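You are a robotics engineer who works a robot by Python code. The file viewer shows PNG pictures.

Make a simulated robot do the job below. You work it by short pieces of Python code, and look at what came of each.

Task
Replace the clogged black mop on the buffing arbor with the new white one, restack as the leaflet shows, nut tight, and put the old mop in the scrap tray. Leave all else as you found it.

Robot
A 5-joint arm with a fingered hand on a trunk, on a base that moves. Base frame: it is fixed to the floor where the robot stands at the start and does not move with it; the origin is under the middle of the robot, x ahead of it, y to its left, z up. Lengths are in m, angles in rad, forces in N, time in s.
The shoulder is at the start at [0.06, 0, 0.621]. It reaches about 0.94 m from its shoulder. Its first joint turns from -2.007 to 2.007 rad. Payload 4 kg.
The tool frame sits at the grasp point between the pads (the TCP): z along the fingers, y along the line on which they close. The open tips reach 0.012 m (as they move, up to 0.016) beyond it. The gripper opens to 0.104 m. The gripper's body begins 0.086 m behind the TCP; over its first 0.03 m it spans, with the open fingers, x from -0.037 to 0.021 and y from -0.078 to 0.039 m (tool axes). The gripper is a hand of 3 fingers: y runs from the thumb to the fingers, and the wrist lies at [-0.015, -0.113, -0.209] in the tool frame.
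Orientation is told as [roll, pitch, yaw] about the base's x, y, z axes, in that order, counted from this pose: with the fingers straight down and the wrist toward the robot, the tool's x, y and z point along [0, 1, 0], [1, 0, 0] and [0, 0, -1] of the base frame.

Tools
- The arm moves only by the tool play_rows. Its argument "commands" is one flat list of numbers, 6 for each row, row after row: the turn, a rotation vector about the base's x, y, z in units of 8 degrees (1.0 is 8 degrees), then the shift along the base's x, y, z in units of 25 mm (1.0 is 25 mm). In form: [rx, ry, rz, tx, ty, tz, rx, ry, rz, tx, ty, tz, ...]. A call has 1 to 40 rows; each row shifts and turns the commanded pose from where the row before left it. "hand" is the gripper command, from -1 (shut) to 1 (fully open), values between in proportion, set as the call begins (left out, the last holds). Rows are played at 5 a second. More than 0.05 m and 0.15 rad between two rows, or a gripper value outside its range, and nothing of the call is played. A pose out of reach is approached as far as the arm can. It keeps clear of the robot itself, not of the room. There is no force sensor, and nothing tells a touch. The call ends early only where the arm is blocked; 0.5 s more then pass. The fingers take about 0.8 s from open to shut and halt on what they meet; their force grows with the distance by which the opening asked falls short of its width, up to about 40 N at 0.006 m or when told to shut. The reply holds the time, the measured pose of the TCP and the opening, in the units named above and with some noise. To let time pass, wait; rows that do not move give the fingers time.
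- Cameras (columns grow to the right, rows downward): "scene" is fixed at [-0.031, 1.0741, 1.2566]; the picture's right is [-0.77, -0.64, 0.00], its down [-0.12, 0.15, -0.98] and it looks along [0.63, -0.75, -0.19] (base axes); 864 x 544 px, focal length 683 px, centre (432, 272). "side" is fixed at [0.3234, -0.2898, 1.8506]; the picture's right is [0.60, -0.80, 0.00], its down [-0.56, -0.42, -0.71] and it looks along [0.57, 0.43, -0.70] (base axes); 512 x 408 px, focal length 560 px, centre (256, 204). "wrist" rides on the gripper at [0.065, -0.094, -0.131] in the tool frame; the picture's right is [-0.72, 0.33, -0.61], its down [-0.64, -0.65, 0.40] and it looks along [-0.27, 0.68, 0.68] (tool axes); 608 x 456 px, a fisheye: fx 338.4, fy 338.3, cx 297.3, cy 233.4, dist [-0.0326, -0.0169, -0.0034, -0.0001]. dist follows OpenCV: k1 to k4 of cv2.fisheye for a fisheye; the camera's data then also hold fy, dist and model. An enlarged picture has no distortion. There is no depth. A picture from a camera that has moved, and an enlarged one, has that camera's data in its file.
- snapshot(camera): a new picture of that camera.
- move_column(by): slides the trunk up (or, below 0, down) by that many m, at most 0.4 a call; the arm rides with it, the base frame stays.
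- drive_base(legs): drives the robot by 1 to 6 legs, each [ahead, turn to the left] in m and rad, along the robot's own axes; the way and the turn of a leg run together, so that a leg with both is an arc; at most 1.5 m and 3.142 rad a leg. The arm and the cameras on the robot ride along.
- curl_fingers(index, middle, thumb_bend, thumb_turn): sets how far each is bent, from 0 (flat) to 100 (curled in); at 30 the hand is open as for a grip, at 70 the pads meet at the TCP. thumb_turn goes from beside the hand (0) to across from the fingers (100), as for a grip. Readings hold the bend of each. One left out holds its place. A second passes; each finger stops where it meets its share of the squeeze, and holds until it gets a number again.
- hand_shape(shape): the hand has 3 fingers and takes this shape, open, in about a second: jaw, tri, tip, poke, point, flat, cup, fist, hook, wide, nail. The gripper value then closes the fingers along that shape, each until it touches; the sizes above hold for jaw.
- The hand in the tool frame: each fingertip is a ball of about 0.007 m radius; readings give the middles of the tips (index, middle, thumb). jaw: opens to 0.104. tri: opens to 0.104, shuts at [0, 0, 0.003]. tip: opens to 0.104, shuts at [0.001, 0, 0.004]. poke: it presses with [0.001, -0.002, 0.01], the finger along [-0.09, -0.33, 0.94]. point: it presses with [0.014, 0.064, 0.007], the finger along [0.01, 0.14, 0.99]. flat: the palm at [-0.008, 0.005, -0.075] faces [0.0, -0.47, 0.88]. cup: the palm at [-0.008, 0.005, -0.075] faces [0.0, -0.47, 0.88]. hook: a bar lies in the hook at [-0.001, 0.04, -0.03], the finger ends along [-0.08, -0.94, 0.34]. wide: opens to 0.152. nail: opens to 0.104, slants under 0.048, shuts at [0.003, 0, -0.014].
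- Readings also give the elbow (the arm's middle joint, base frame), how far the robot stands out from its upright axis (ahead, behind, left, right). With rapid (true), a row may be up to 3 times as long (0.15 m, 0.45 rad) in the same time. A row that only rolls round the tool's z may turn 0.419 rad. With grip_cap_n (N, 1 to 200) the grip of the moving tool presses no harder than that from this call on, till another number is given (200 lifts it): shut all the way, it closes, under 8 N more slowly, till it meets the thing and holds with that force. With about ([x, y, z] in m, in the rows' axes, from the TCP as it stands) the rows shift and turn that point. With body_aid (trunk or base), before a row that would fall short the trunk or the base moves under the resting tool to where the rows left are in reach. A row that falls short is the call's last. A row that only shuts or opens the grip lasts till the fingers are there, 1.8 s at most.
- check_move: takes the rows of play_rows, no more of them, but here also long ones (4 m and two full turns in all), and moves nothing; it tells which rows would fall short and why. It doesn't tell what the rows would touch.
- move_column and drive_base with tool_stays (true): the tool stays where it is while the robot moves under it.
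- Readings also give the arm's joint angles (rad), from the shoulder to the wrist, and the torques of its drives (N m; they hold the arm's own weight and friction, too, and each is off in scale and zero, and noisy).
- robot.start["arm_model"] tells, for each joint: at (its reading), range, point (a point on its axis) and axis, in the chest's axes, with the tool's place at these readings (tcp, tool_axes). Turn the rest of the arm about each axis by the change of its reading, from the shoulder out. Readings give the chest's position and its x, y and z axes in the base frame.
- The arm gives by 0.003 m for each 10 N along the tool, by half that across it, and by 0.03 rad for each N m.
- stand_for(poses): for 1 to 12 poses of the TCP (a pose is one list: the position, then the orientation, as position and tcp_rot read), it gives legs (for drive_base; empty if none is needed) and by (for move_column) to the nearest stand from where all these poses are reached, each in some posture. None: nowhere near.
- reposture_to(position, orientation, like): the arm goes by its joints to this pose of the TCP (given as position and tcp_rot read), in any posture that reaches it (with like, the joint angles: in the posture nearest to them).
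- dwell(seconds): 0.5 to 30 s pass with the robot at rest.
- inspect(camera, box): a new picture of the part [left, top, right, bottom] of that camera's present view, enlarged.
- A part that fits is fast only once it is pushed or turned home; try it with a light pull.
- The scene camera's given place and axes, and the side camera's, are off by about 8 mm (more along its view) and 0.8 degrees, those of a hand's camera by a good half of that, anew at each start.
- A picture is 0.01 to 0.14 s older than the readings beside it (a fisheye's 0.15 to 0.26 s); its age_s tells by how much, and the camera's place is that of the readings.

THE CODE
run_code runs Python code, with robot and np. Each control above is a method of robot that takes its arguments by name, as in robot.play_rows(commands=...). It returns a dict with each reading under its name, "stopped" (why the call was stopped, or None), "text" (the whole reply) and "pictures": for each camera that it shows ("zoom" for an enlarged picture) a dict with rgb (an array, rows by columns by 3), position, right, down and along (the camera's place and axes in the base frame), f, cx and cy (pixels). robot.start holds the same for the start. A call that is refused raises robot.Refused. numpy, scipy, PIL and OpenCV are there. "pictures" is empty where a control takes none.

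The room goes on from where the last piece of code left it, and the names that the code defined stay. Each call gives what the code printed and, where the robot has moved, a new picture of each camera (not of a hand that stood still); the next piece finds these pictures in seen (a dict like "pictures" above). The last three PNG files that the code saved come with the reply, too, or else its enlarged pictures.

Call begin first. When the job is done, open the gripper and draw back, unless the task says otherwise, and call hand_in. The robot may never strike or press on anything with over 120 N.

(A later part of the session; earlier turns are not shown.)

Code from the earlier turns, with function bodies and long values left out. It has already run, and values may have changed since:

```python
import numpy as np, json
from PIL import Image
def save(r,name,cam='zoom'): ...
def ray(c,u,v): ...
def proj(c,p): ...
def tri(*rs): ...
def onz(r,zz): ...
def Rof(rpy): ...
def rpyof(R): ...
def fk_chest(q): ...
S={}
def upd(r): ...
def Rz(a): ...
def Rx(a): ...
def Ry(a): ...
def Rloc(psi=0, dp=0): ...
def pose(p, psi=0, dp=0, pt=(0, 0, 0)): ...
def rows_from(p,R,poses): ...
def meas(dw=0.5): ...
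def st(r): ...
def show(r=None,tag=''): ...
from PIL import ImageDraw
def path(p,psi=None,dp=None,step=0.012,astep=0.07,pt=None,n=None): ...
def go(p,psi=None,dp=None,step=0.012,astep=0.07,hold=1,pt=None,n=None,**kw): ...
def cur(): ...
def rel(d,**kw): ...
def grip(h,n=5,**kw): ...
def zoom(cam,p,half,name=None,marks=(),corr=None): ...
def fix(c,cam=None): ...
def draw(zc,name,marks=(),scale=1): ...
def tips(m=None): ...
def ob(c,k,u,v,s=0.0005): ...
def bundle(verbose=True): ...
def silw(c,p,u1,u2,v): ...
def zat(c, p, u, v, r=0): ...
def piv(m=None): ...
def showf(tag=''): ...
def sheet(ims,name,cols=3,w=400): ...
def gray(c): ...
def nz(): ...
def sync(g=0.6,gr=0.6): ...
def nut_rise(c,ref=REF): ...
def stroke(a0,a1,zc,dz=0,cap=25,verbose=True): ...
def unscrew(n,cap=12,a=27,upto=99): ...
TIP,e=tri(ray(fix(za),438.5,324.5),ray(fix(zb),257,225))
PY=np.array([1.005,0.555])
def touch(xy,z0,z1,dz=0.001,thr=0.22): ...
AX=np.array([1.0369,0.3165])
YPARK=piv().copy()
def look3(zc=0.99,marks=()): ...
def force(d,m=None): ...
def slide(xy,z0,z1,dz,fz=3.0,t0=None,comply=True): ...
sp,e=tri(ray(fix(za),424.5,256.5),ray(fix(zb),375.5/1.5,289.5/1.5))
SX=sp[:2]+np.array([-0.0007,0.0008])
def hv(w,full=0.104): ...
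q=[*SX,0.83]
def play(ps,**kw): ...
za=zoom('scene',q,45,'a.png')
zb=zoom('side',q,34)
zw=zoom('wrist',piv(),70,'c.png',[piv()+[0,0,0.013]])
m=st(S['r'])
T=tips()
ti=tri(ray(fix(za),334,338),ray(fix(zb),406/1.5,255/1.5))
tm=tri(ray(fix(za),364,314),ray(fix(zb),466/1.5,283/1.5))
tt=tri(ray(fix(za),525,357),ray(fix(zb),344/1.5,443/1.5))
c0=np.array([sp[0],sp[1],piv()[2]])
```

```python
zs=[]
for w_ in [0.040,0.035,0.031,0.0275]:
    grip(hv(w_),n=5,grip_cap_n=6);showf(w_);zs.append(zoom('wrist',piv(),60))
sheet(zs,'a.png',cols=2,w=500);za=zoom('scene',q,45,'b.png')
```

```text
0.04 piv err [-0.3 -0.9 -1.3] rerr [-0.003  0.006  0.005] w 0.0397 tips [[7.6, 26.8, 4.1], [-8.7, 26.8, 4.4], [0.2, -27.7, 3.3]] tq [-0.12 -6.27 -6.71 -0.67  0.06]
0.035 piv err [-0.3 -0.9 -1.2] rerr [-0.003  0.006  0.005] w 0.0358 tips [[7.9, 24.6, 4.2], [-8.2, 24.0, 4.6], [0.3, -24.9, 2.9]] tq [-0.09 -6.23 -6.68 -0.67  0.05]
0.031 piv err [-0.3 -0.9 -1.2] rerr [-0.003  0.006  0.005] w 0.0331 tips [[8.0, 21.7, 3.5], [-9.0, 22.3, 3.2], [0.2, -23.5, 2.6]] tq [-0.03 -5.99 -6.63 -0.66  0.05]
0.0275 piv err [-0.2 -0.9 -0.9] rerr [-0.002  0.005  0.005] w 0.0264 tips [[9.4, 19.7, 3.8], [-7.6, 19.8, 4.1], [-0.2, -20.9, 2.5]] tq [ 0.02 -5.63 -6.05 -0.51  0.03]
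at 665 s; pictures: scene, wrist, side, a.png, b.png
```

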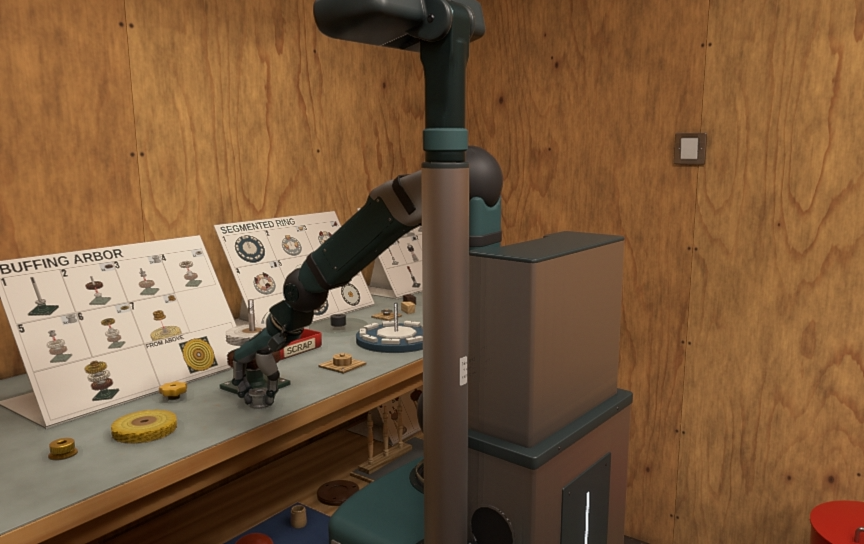

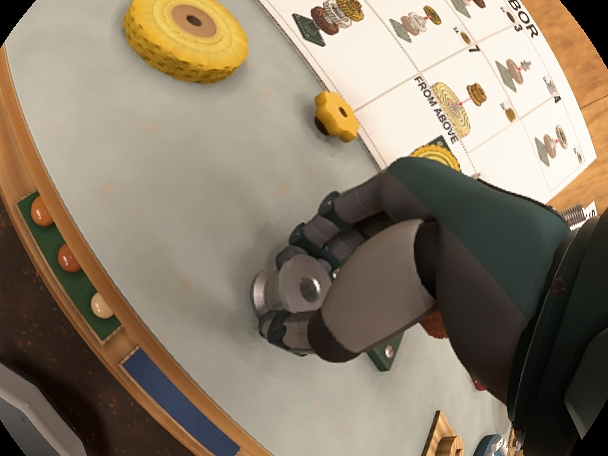

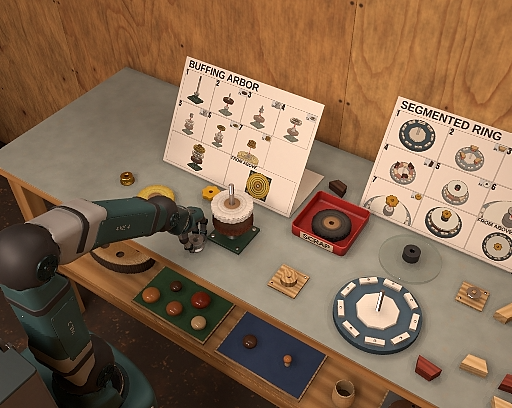

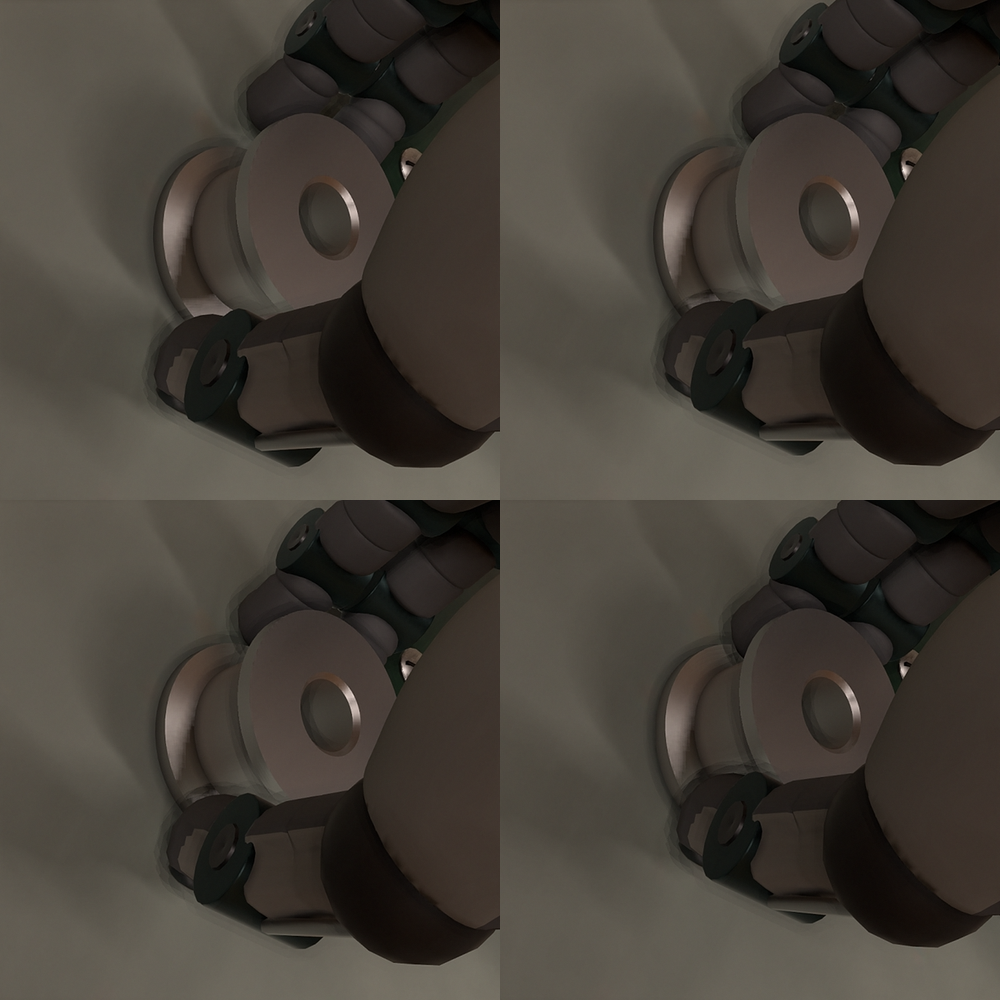

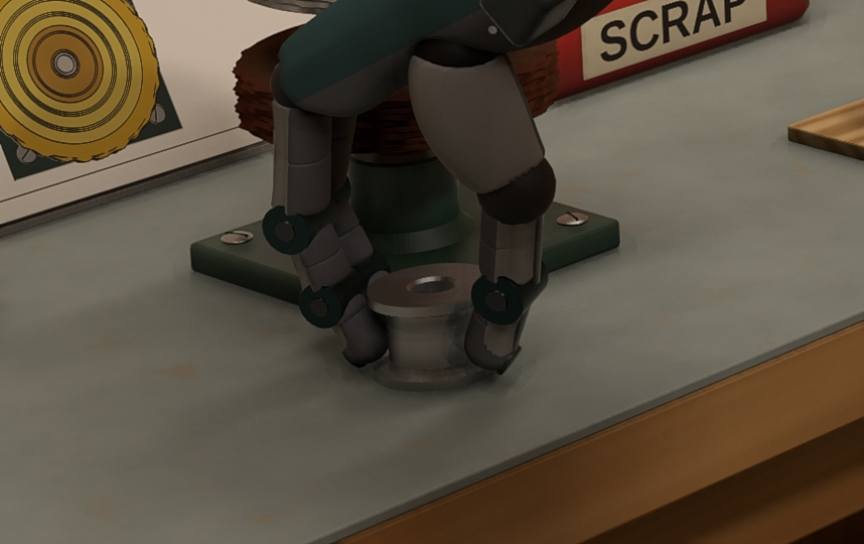

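```python
rel([0,0,0.0008])
grip(hv(0.024),n=6,grip_cap_n=6);showf('0.024');zs=[zoom('wrist',piv(),60)];a1=zoom('scene',q,45)
if S['r']['grip_width']>0.018:
    rel([0,0,0.005],step=0.0015,hold=4);showf('lift');zs.append(zoom('wrist',piv(),60));a2=zoom('scene',q,45)
    sheet([a1,a2],'b.png',cols=1,w=864)
sheet(zs,'a.png',cols=2,w=500)
```

```text
0.024 piv err [ 0.1 -1.2  0.4] rerr [-0.003  0.006  0.005] w 0.0239 tips [[7.2, 17.8, 4.3], [-7.9, 19.9, 4.5], [0.6, -19.6, 3.5]] tq [-0.08 -6.37 -6.58 -0.61  0.04]
lift piv err [ 0.4 -0.5 -2.3] rerr [-0.003  0.006  0.005] w 0.0233 tips [[9.4, 17.6, 4.4], [-9.0, 18.6, 3.8], [0.6, -19.6, 3.5]] tq [-0.04 -6.16 -6.93 -0.72  0.07]
at 669 s; pictures: scene, wrist, side, b.png, a.png
```

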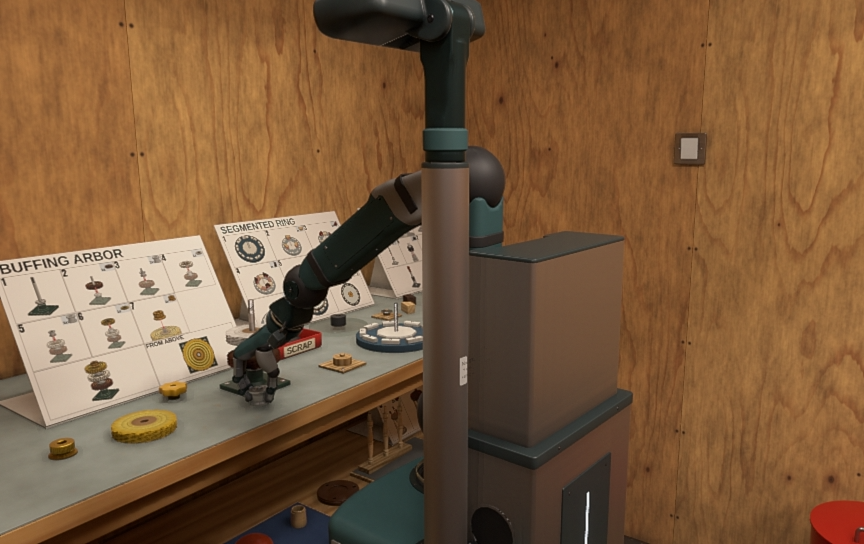

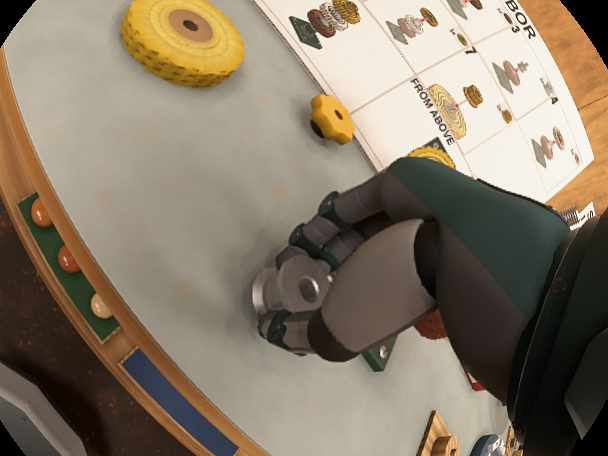

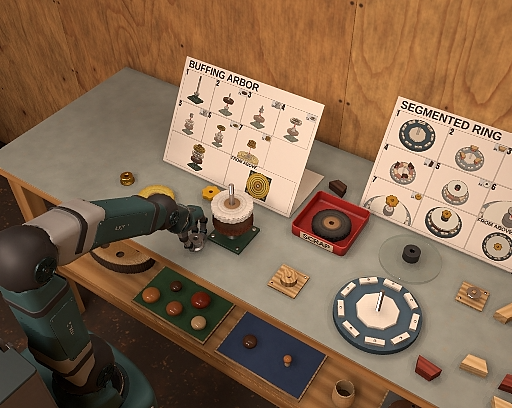

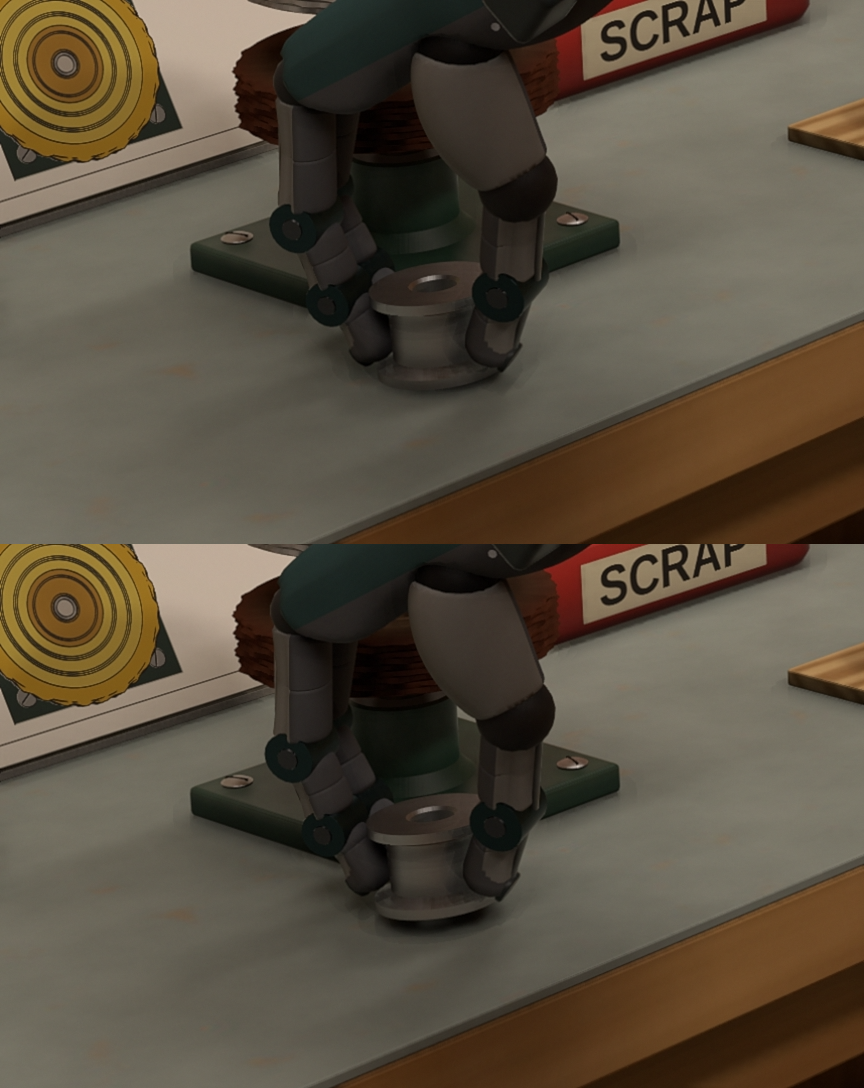

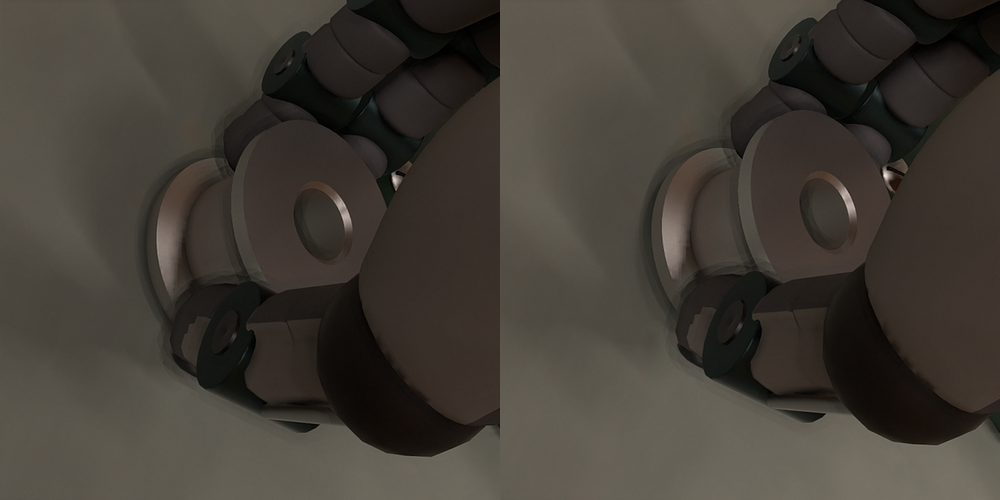

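```python
def held(lo,hi):
    w=S['r']['grip_width'];assert lo<w<hi,('lost',w)
go([SX[0]-0.002,SX[1]+0.005,0.824],step=0.004);go([0.965,0.44,0.826],step=0.008);held(0.018,0.03);showf()
go([0.975,0.44,1.015],step=0.012);held(0.018,0.03)
go([*AX,1.015],step=0.01);meas();print(sync(0.6,0.6));held(0.018,0.03)
go([*AX,0.995],step=0.005,hold=2);meas();showf()
za,zb,zw=look3(0.99)
```

```text
piv err [-0.4 -0.4 -1.2] rerr [-0.001  0.005  0.002] w 0.023 tips [[8.2, 18.9, 3.6], [-8.9, 19.7, 3.9], [0.1, -20.7, 2.9]] tq [-0.45 -7.53 -7.12 -0.73  0.12]
(array([ 0.6, -2.3,  0.2]), array([-0.003,  0.001,  0.002]))
 piv err [-1.2  1.4 -1. ] rerr [-0.001 -0.     0.005] w 0.023 tips [[8.2, 18.9, 3.6], [-8.9, 19.7, 3.9], [0.1, -20.7, 2.9]] tq [-0.2  -8.49 -7.75 -0.72  0.07]
at 682 s; pictures: scene, wrist, side, a.png, b.png, c.png
```

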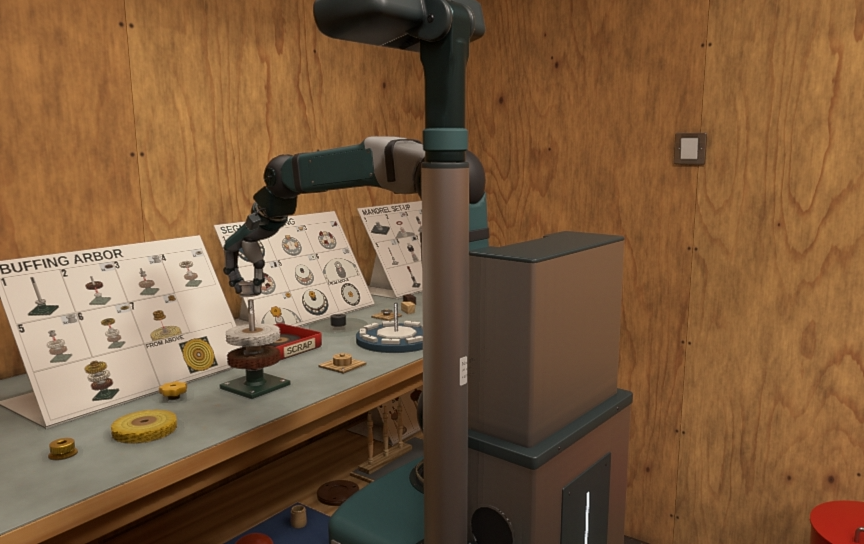

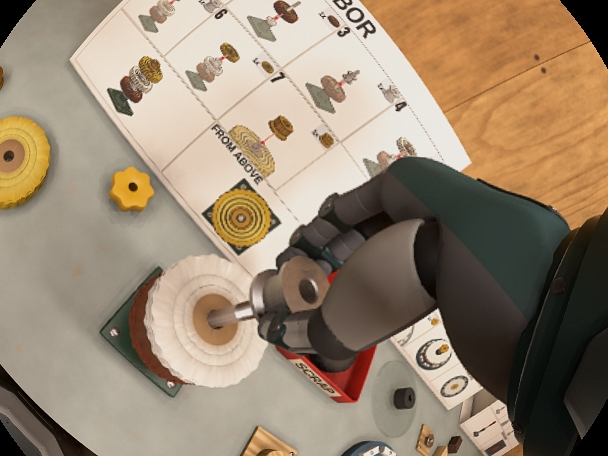

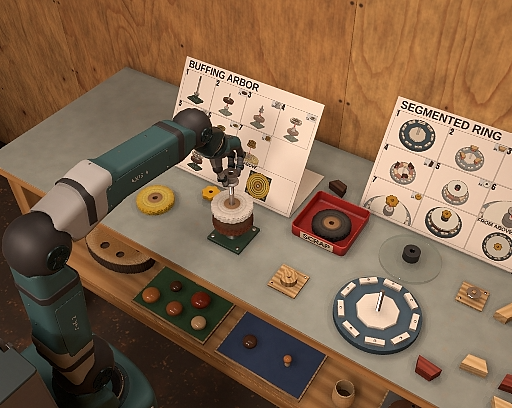

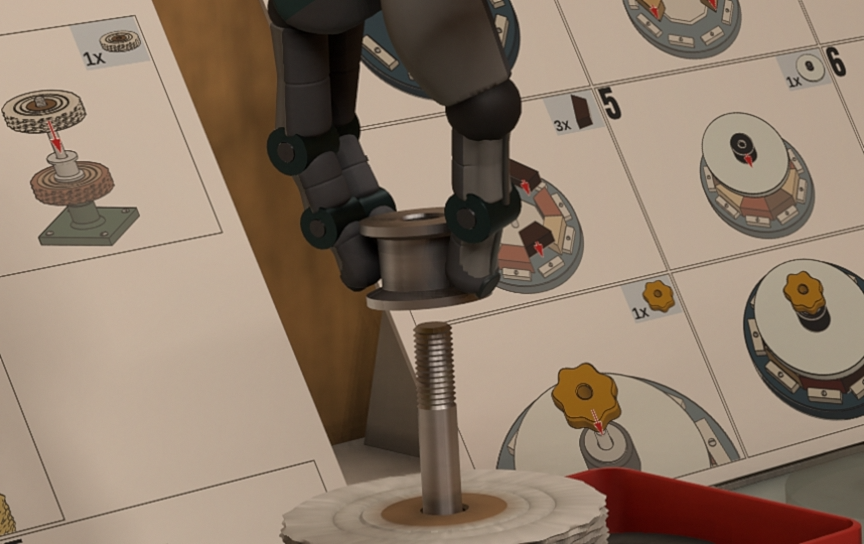

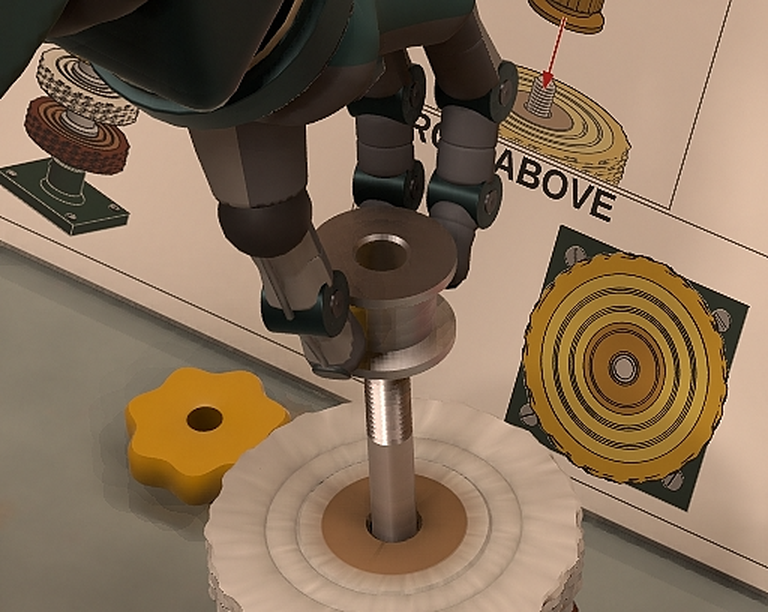

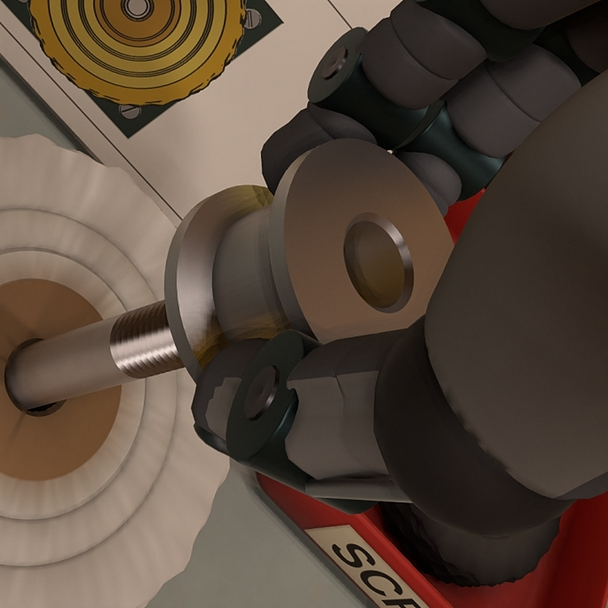

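```python
go(cur(),psi=np.radians(7),dp=np.radians(-3.5),n=3,hold=2);meas();showf()
za,zb,zw=look3(0.99)
def crop(c,box,k,name,marks=()):
    x0,y0,x1,y1=box;im=Image.fromarray(c['rgb'][y0:y1,x0:x1]).resize(((x1-x0)*k,(y1-y0)*k),Image.BICUBIC);d=ImageDraw.Draw(im)
    for mk in marks:
        u,v=(proj(fix(c),mk)-[x0,y0])*k;d.ellipse([u-1.5,v-1.5,u+1.5,v+1.5],fill=(0,255,255))
    im.save(name)
def ring(cn,r,n=24): return [np.array(cn)+r*np.array([np.cos(a),np.sin(a),0]) for a in np.linspace(0,2*np.pi,n,endpoint=False)]
mk=ring([TIP[0],TIP[1],1.008],0.0192)+ring([TIP[0],TIP[1],1.008-0.0265],0.0192)+[[TIP[0],TIP[1],1.008]]
crop(za,(330,180,530,350),4,'a.png',mk);crop(zb,(185,120,335,280),5,'b.png',mk)
```

```text
piv err [-1.3  1.3 -1.2] rerr [0.003 0.002 0.004] w 0.023 tips [[8.2, 18.9, 3.6], [-8.9, 19.7, 3.9], [0.1, -20.7, 2.9]] tq [-0.08 -8.02 -7.98 -0.78  0.05]
at 684 s; pictures: scene, wrist, side, c.png, a.png, b.png
```

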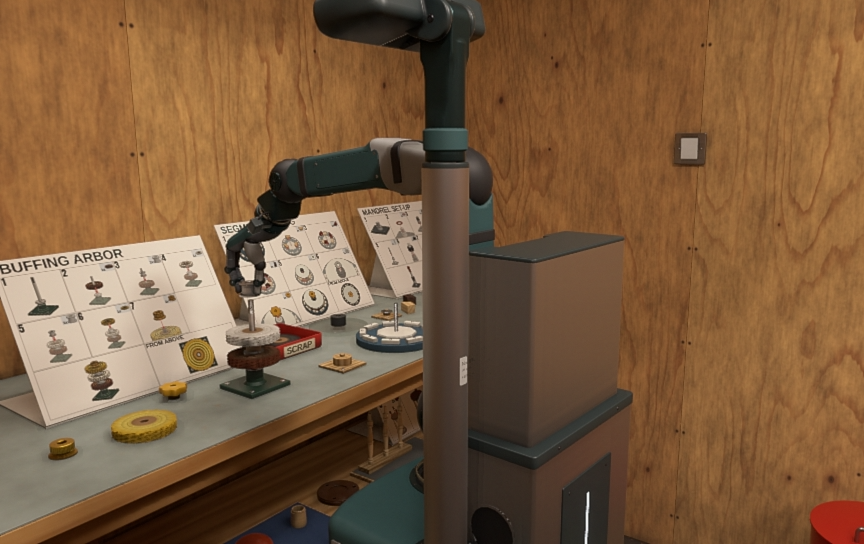

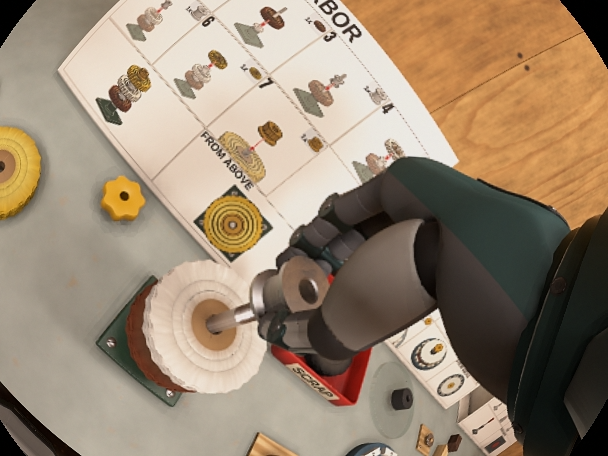

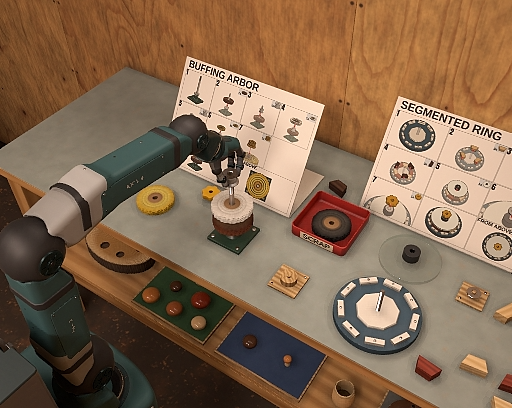

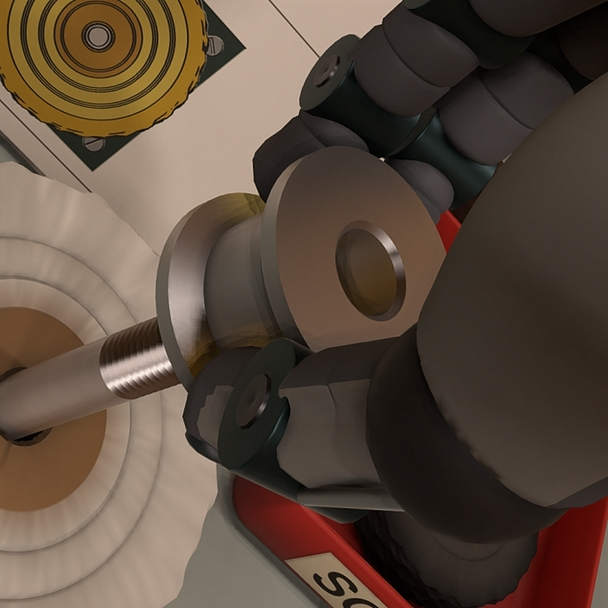

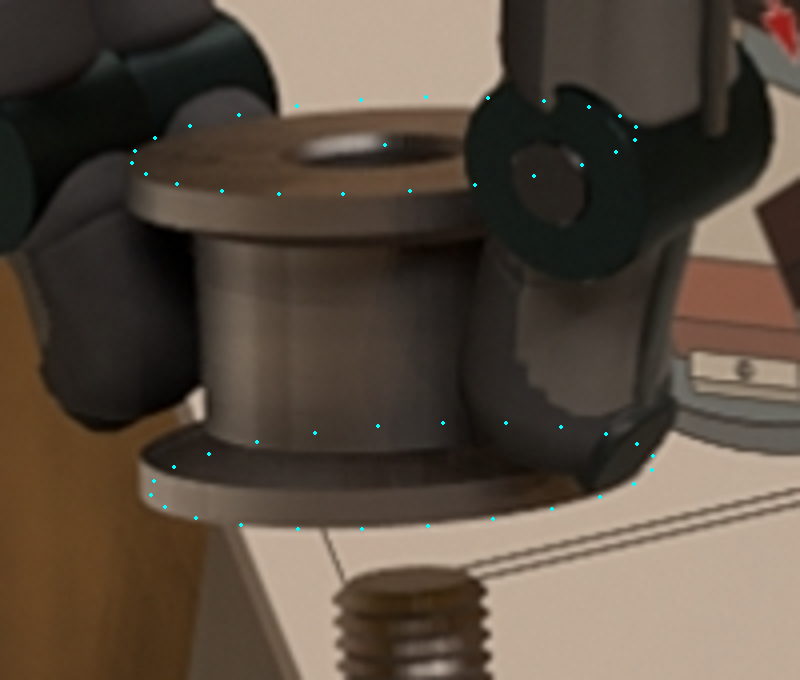

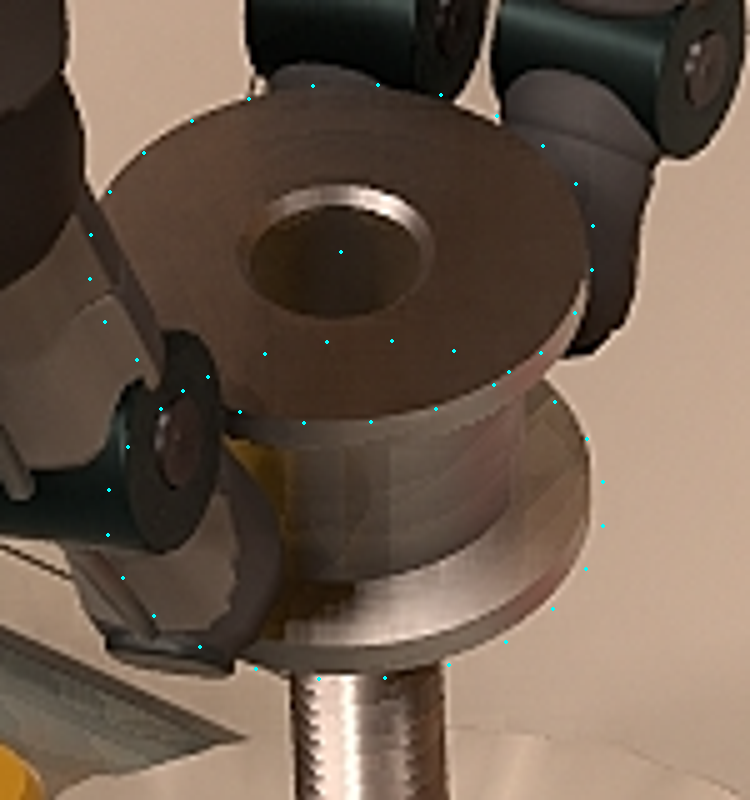

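```python
XY=cur()[:2]+[0.00025,-0.0008]
go([*XY,0.992],psi=np.radians(8.5),dp=np.radians(-4),n=2,hold=2);meas()
za,zb,zw=look3(0.99)
mk=ring([TIP[0],TIP[1],1.005],0.0192)+ring([TIP[0],TIP[1],1.005-0.0265],0.0192)+[[TIP[0],TIP[1],1.005]]
crop(za,(330,180,530,350),4,'a.png',mk);crop(zb,(185,120,335,280),5,'b.png',mk)
r_=slide(XY,0.991,0.975,0.001,fz=2.0)
held(0.018,0.03)
zoom('scene',[*AX,0.98],45,'c.png');
```

```text
z 0.99 [-1.3  1.9 -2.6] F [-0.   0.2 -0. ] [1.0372 0.3157]
z 0.989 [-1.4  3.3 -1.9] F [-0.5 -0.   0.3] [1.0372 0.3157]
z 0.988 [-1.9  0.3 -1.1] F [-0.4  0.4  0.2] [1.0372 0.3157]
z 0.987 [-2.1  0.4 -2.2] F [-0.5  0.2  0.2] [1.0372 0.3157]
z 0.986 [-2.1  0.5 -1.4] F [-0.5 -0.1  0.4] [1.0372 0.3157]
z 0.985 [-0.4  0.5 -2.2] F [-0.4  0.1  0.2] [1.0372 0.3157]
z 0.984 [-1.   0.4 -2.3] F [-0.5 -0.   0.3] [1.0372 0.3157]
z 0.983 [-0.9  0.4 -1.2] F [ 0.1  0.3 -0.4] [1.0372 0.3157]
z 0.982 [-1.7  0.9 -1.6] F [ 0.1  0.2 -0.2] [1.0372 0.3157]
z 0.981 [-1.4  0.7 -1.6] F [-1.3  0.5  0.5] [1.0372 0.3157]
z 0.98 [-1.5  1.9 -0.6] F [-0.5  0.   0.3] [1.0369 0.3157]
z 0.979 [-2.   1.6 -2.5] F [-0.6  0.1  0.3] [1.0369 0.3157]
z 0.978 [-2.6  1.4 -1.7] F [-0.2  0.7 -0.2] [1.0369 0.3157]
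z 0.977 [-2.7  1.4 -0.7] F [ 0.2  0.1 -0.2] [1.0369 0.3157]
z 0.976 [-1.4  0.7 -1.5] F [-0.5  0.2  0.4] [1.0369 0.3157]
z 0.975 [-1.6  2.2 -1.1] F [ 0.8  0.5 -0.1] [1.0369 0.3157]
at 695 s; pictures: scene, wrist, side, a.png, b.png, c.png
```

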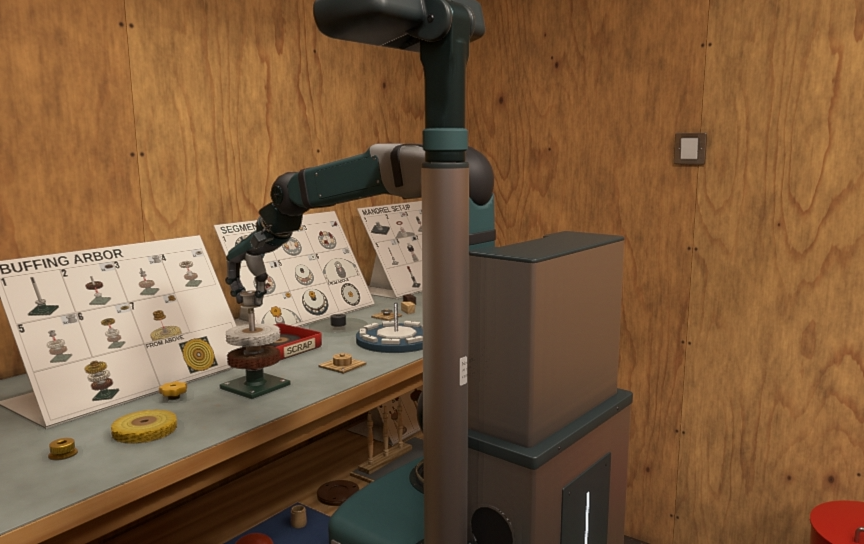

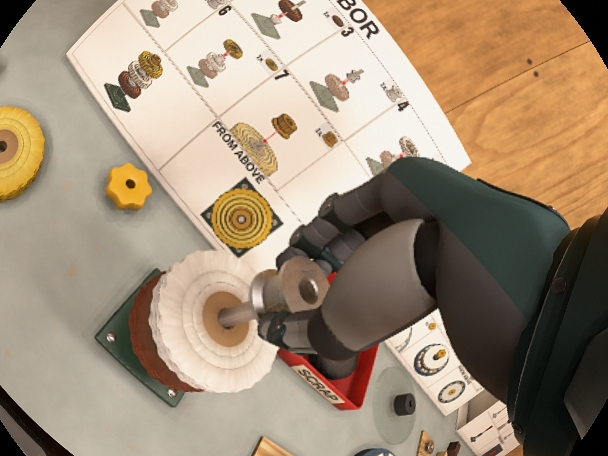

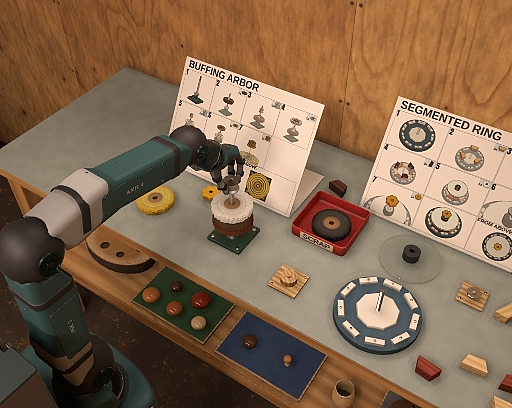

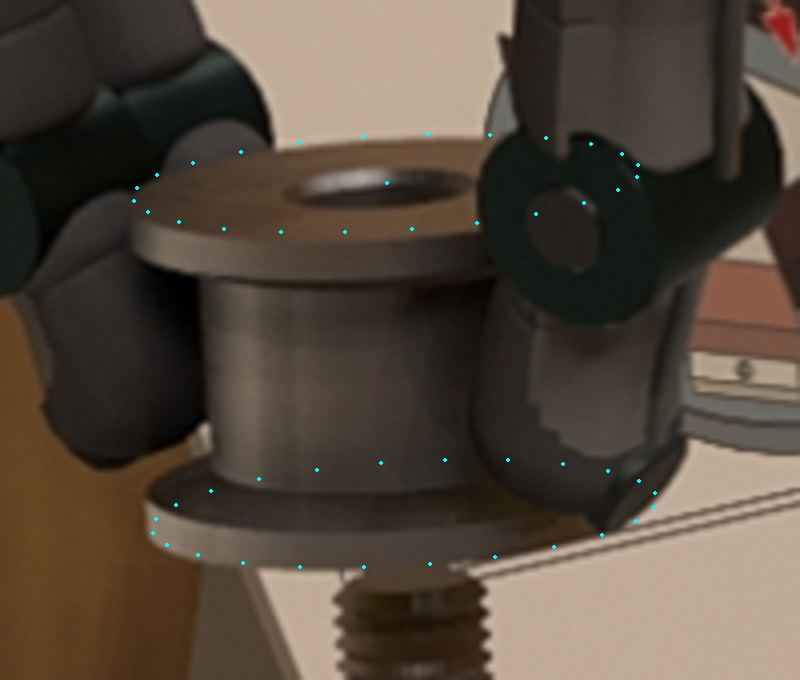

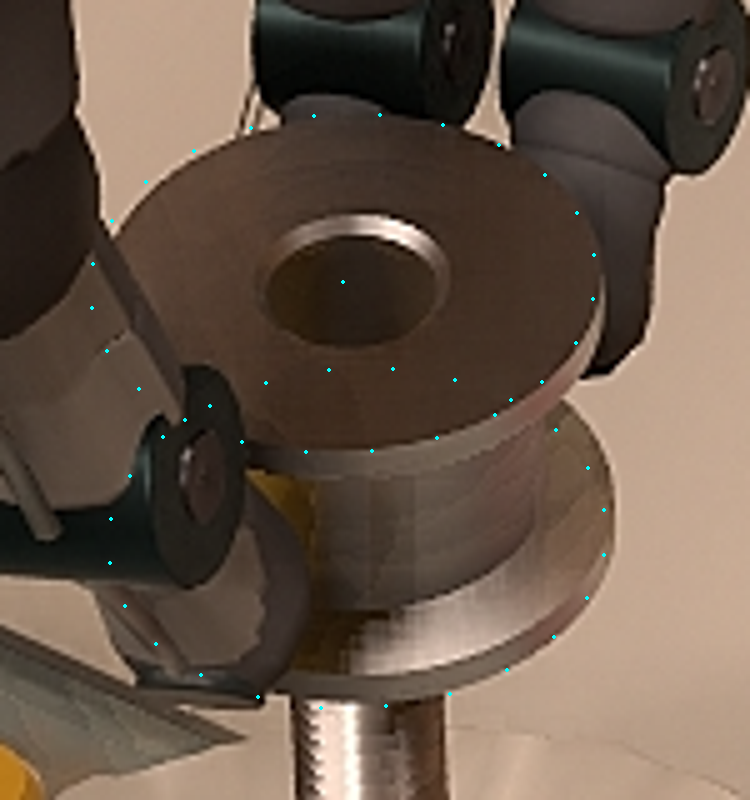

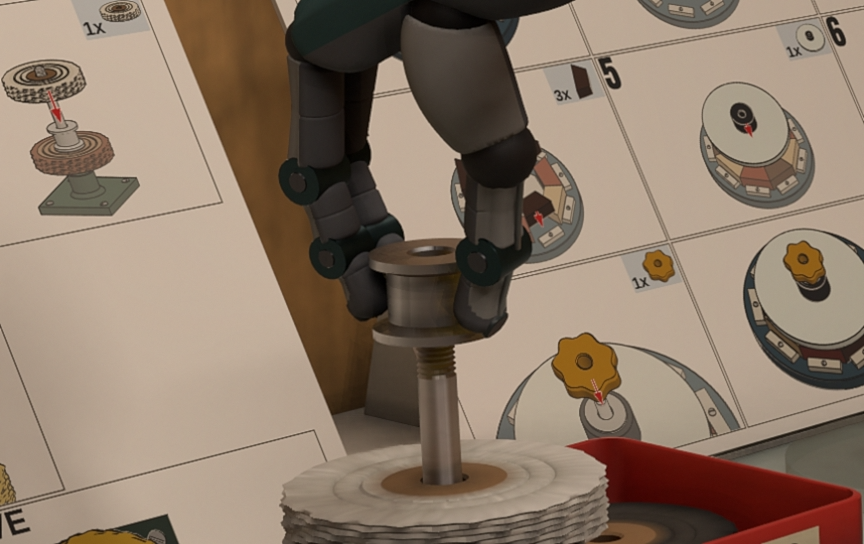

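```python
r_=slide(S['xy'],0.975,0.933,0.003,fz=3,t0=S['t0'])
if r_ is None: r_=slide(S['xy'],0.932,0.922,0.001,fz=2.5,t0=S['t0'])
zoom('scene',[*AX,0.94],45,'c.png');showf()
```

```text
z 0.972 [-2.3  0.8 -0.8] F [ 0.6  0.1 -0.5] [1.0369 0.3157]
z 0.969 [-0.8  1.8 -1.4] F [ 0.1 -0.3 -0.2] [1.0369 0.3157]
z 0.966 [-1.3  1.8 -1.6] F [-0.4  0.3  0.4] [1.0369 0.3157]
z 0.963 [-2.   1.1 -0.3] F [-0.6  0.   0.4] [1.0369 0.3157]
z 0.96 [-1.   0.2 -0.8] F [-0.3 -0.6  0.1] [1.0369 0.3157]
z 0.957 [-1.9  1.3  0.3] F [-1.  -0.5  1. ] [1.0369 0.3157]
z 0.954 [-1.8  0.8 -1.1] F [-0.8 -0.3  0.7] [1.0369 0.3157]
z 0.951 [-1.5  1.  -0.2] F [-0.5  0.2  0.4] [1.0369 0.3157]
z 0.948 [-1.8  1.1 -0.8] F [ 0.4  0.2 -0.4] [1.0369 0.3157]
z 0.945 [-3.   2.6 -0.3] F [-0.8 -0.5  0.7] [1.0369 0.3157]
z 0.942 [-0.7  0.7 -3. ] F [-1.3  0.8  0.5] [1.0369 0.3157]
z 0.939 [-1.1  0.9 -0.4] F [-0.7  0.2  0.2] [1.0366 0.3157]
z 0.936 [-1.2  0.9 -0.4] F [ 0.2  0.4 -0.3] [1.0366 0.3157]
z 0.933 [-1.1  0.8 -1.4] F [-0.4  0.2  0.4] [1.0366 0.3157]
z 0.931 [-1.8  0.9 -1.3] F [ 0.1  0.1 -0.2] [1.0366 0.3157]
z 0.93 [-1.8  1.  -0.4] F [-0.7  0.   0.7] [1.0366 0.3157]
z 0.929 [-0.5  2.1 -2.6] F [-0.5  0.3  0.2] [1.0366 0.3157]
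z 0.928 [-0.5  2.1 -1.8] F [-0.3 -0.1  0.3] [1.0366 0.3157]
z 0.927 [-1.1  1.8 -0.9] F [ 0.3  0.2 -0.1] [1.0366 0.3157]
z 0.926 [-1.5  2.3  0.2] F [0.6 0.2 1.1] [1.0366 0.3157]
z 0.925 [-1.3  1.5 -0.5] F [-0.9  1.   3.3] [1.0366 0.3157]
contact
 piv err [-1.3  1.5 -0.5] rerr [ 0.001 -0.     0.003] w 0.0234 tips [[8.2, 18.9, 3.6], [-8.9, 20.1, 4.1], [0.1, -20.7, 2.9]] tq [ 0.3  -6.53 -6.35 -0.58  0.  ]
at 710 s; pictures: scene, wrist, side, c.png
```

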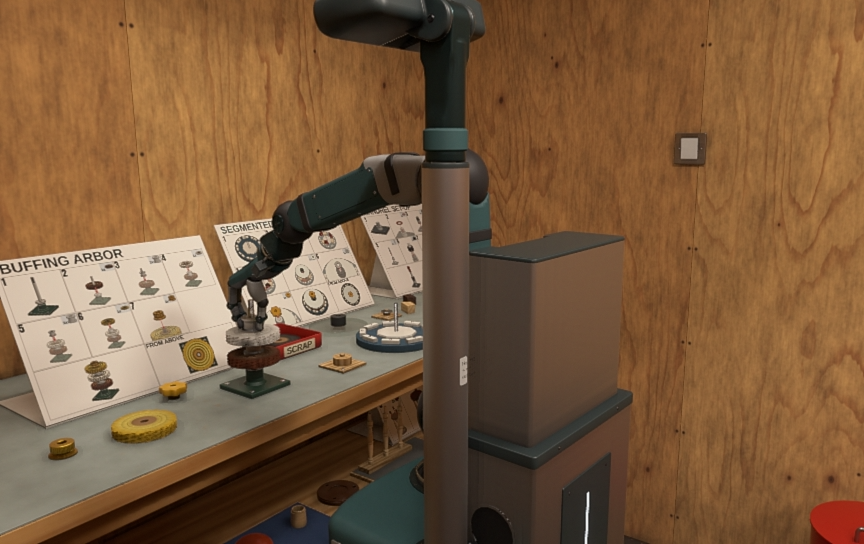

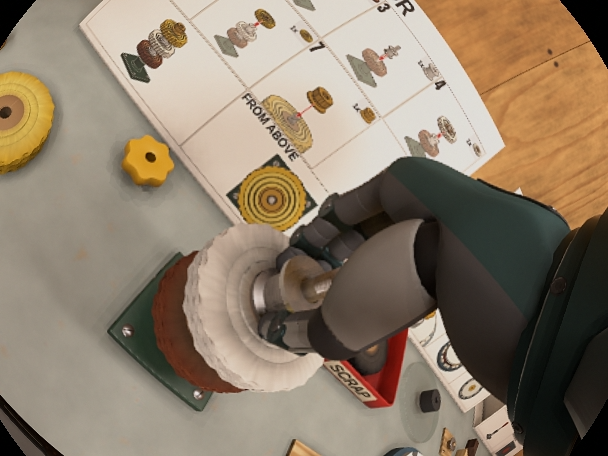

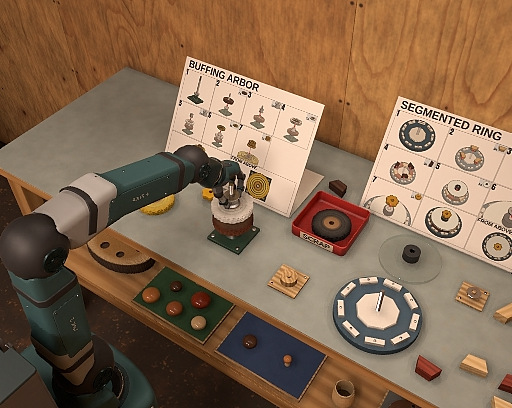

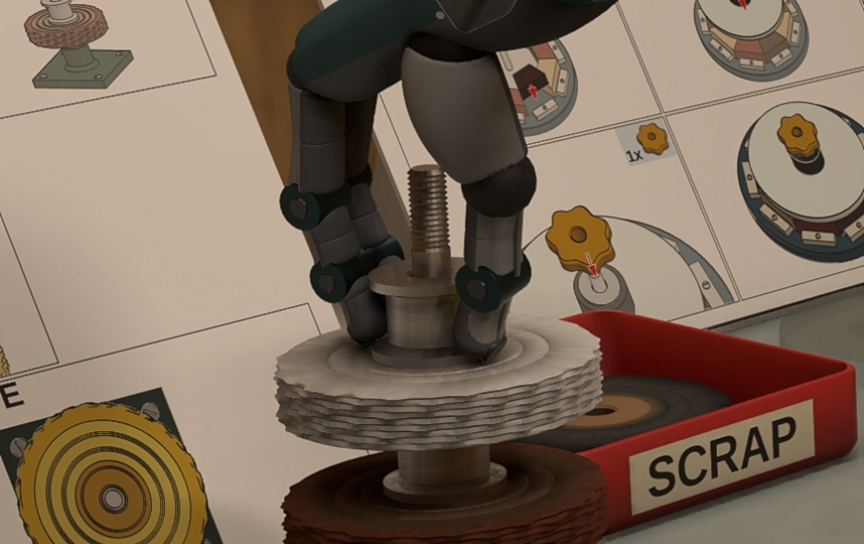

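```python
rel([0,0,0.001]);grip(hv(0.06),n=5);meas();print(sync(0.6,0.6))
go([*AX,0.96],step=0.007);go([*AX,1.03],psi=0,dp=0,step=0.012)
c=zoom('scene',[*AX,0.93],45,'a.png')
go([*PY,1.03],step=0.018)
robot.hand_shape(shape='wide');grip(0.7,n=5);S['pt']=np.array([-0.001,0,0.003])
ya=zoom('scene',[*PY,0.815],45);yb=zoom('side',[*PY,0.815],34)
go([*PY,0.86],step=0.016);meas();print(sync(0.6,0.6))
go([*YPARK[:2],0.84],step=0.01,hold=2);meas();print(sync(0.4,0.4))
za=zoom('scene',[*PY,0.825],50,'b.png',[[*YPARK[:2],0.8155]]);zw=zoom('wrist',[*PY,0.815],100,'c.png',[[*YPARK[:2],0.8155]])
```

```text
(array([-1.4,  1.5, -1.3]), array([-0.   ,  0.002,  0.002]))
(array([-1.5,  0.6,  1.2]), array([ 0.   , -0.001,  0.002]))
(array([-1.4, -0.6,  0.8]), array([-0.001, -0.002,  0.003]))
at 728 s; pictures: scene, wrist, side, a.png, b.png, c.png
```

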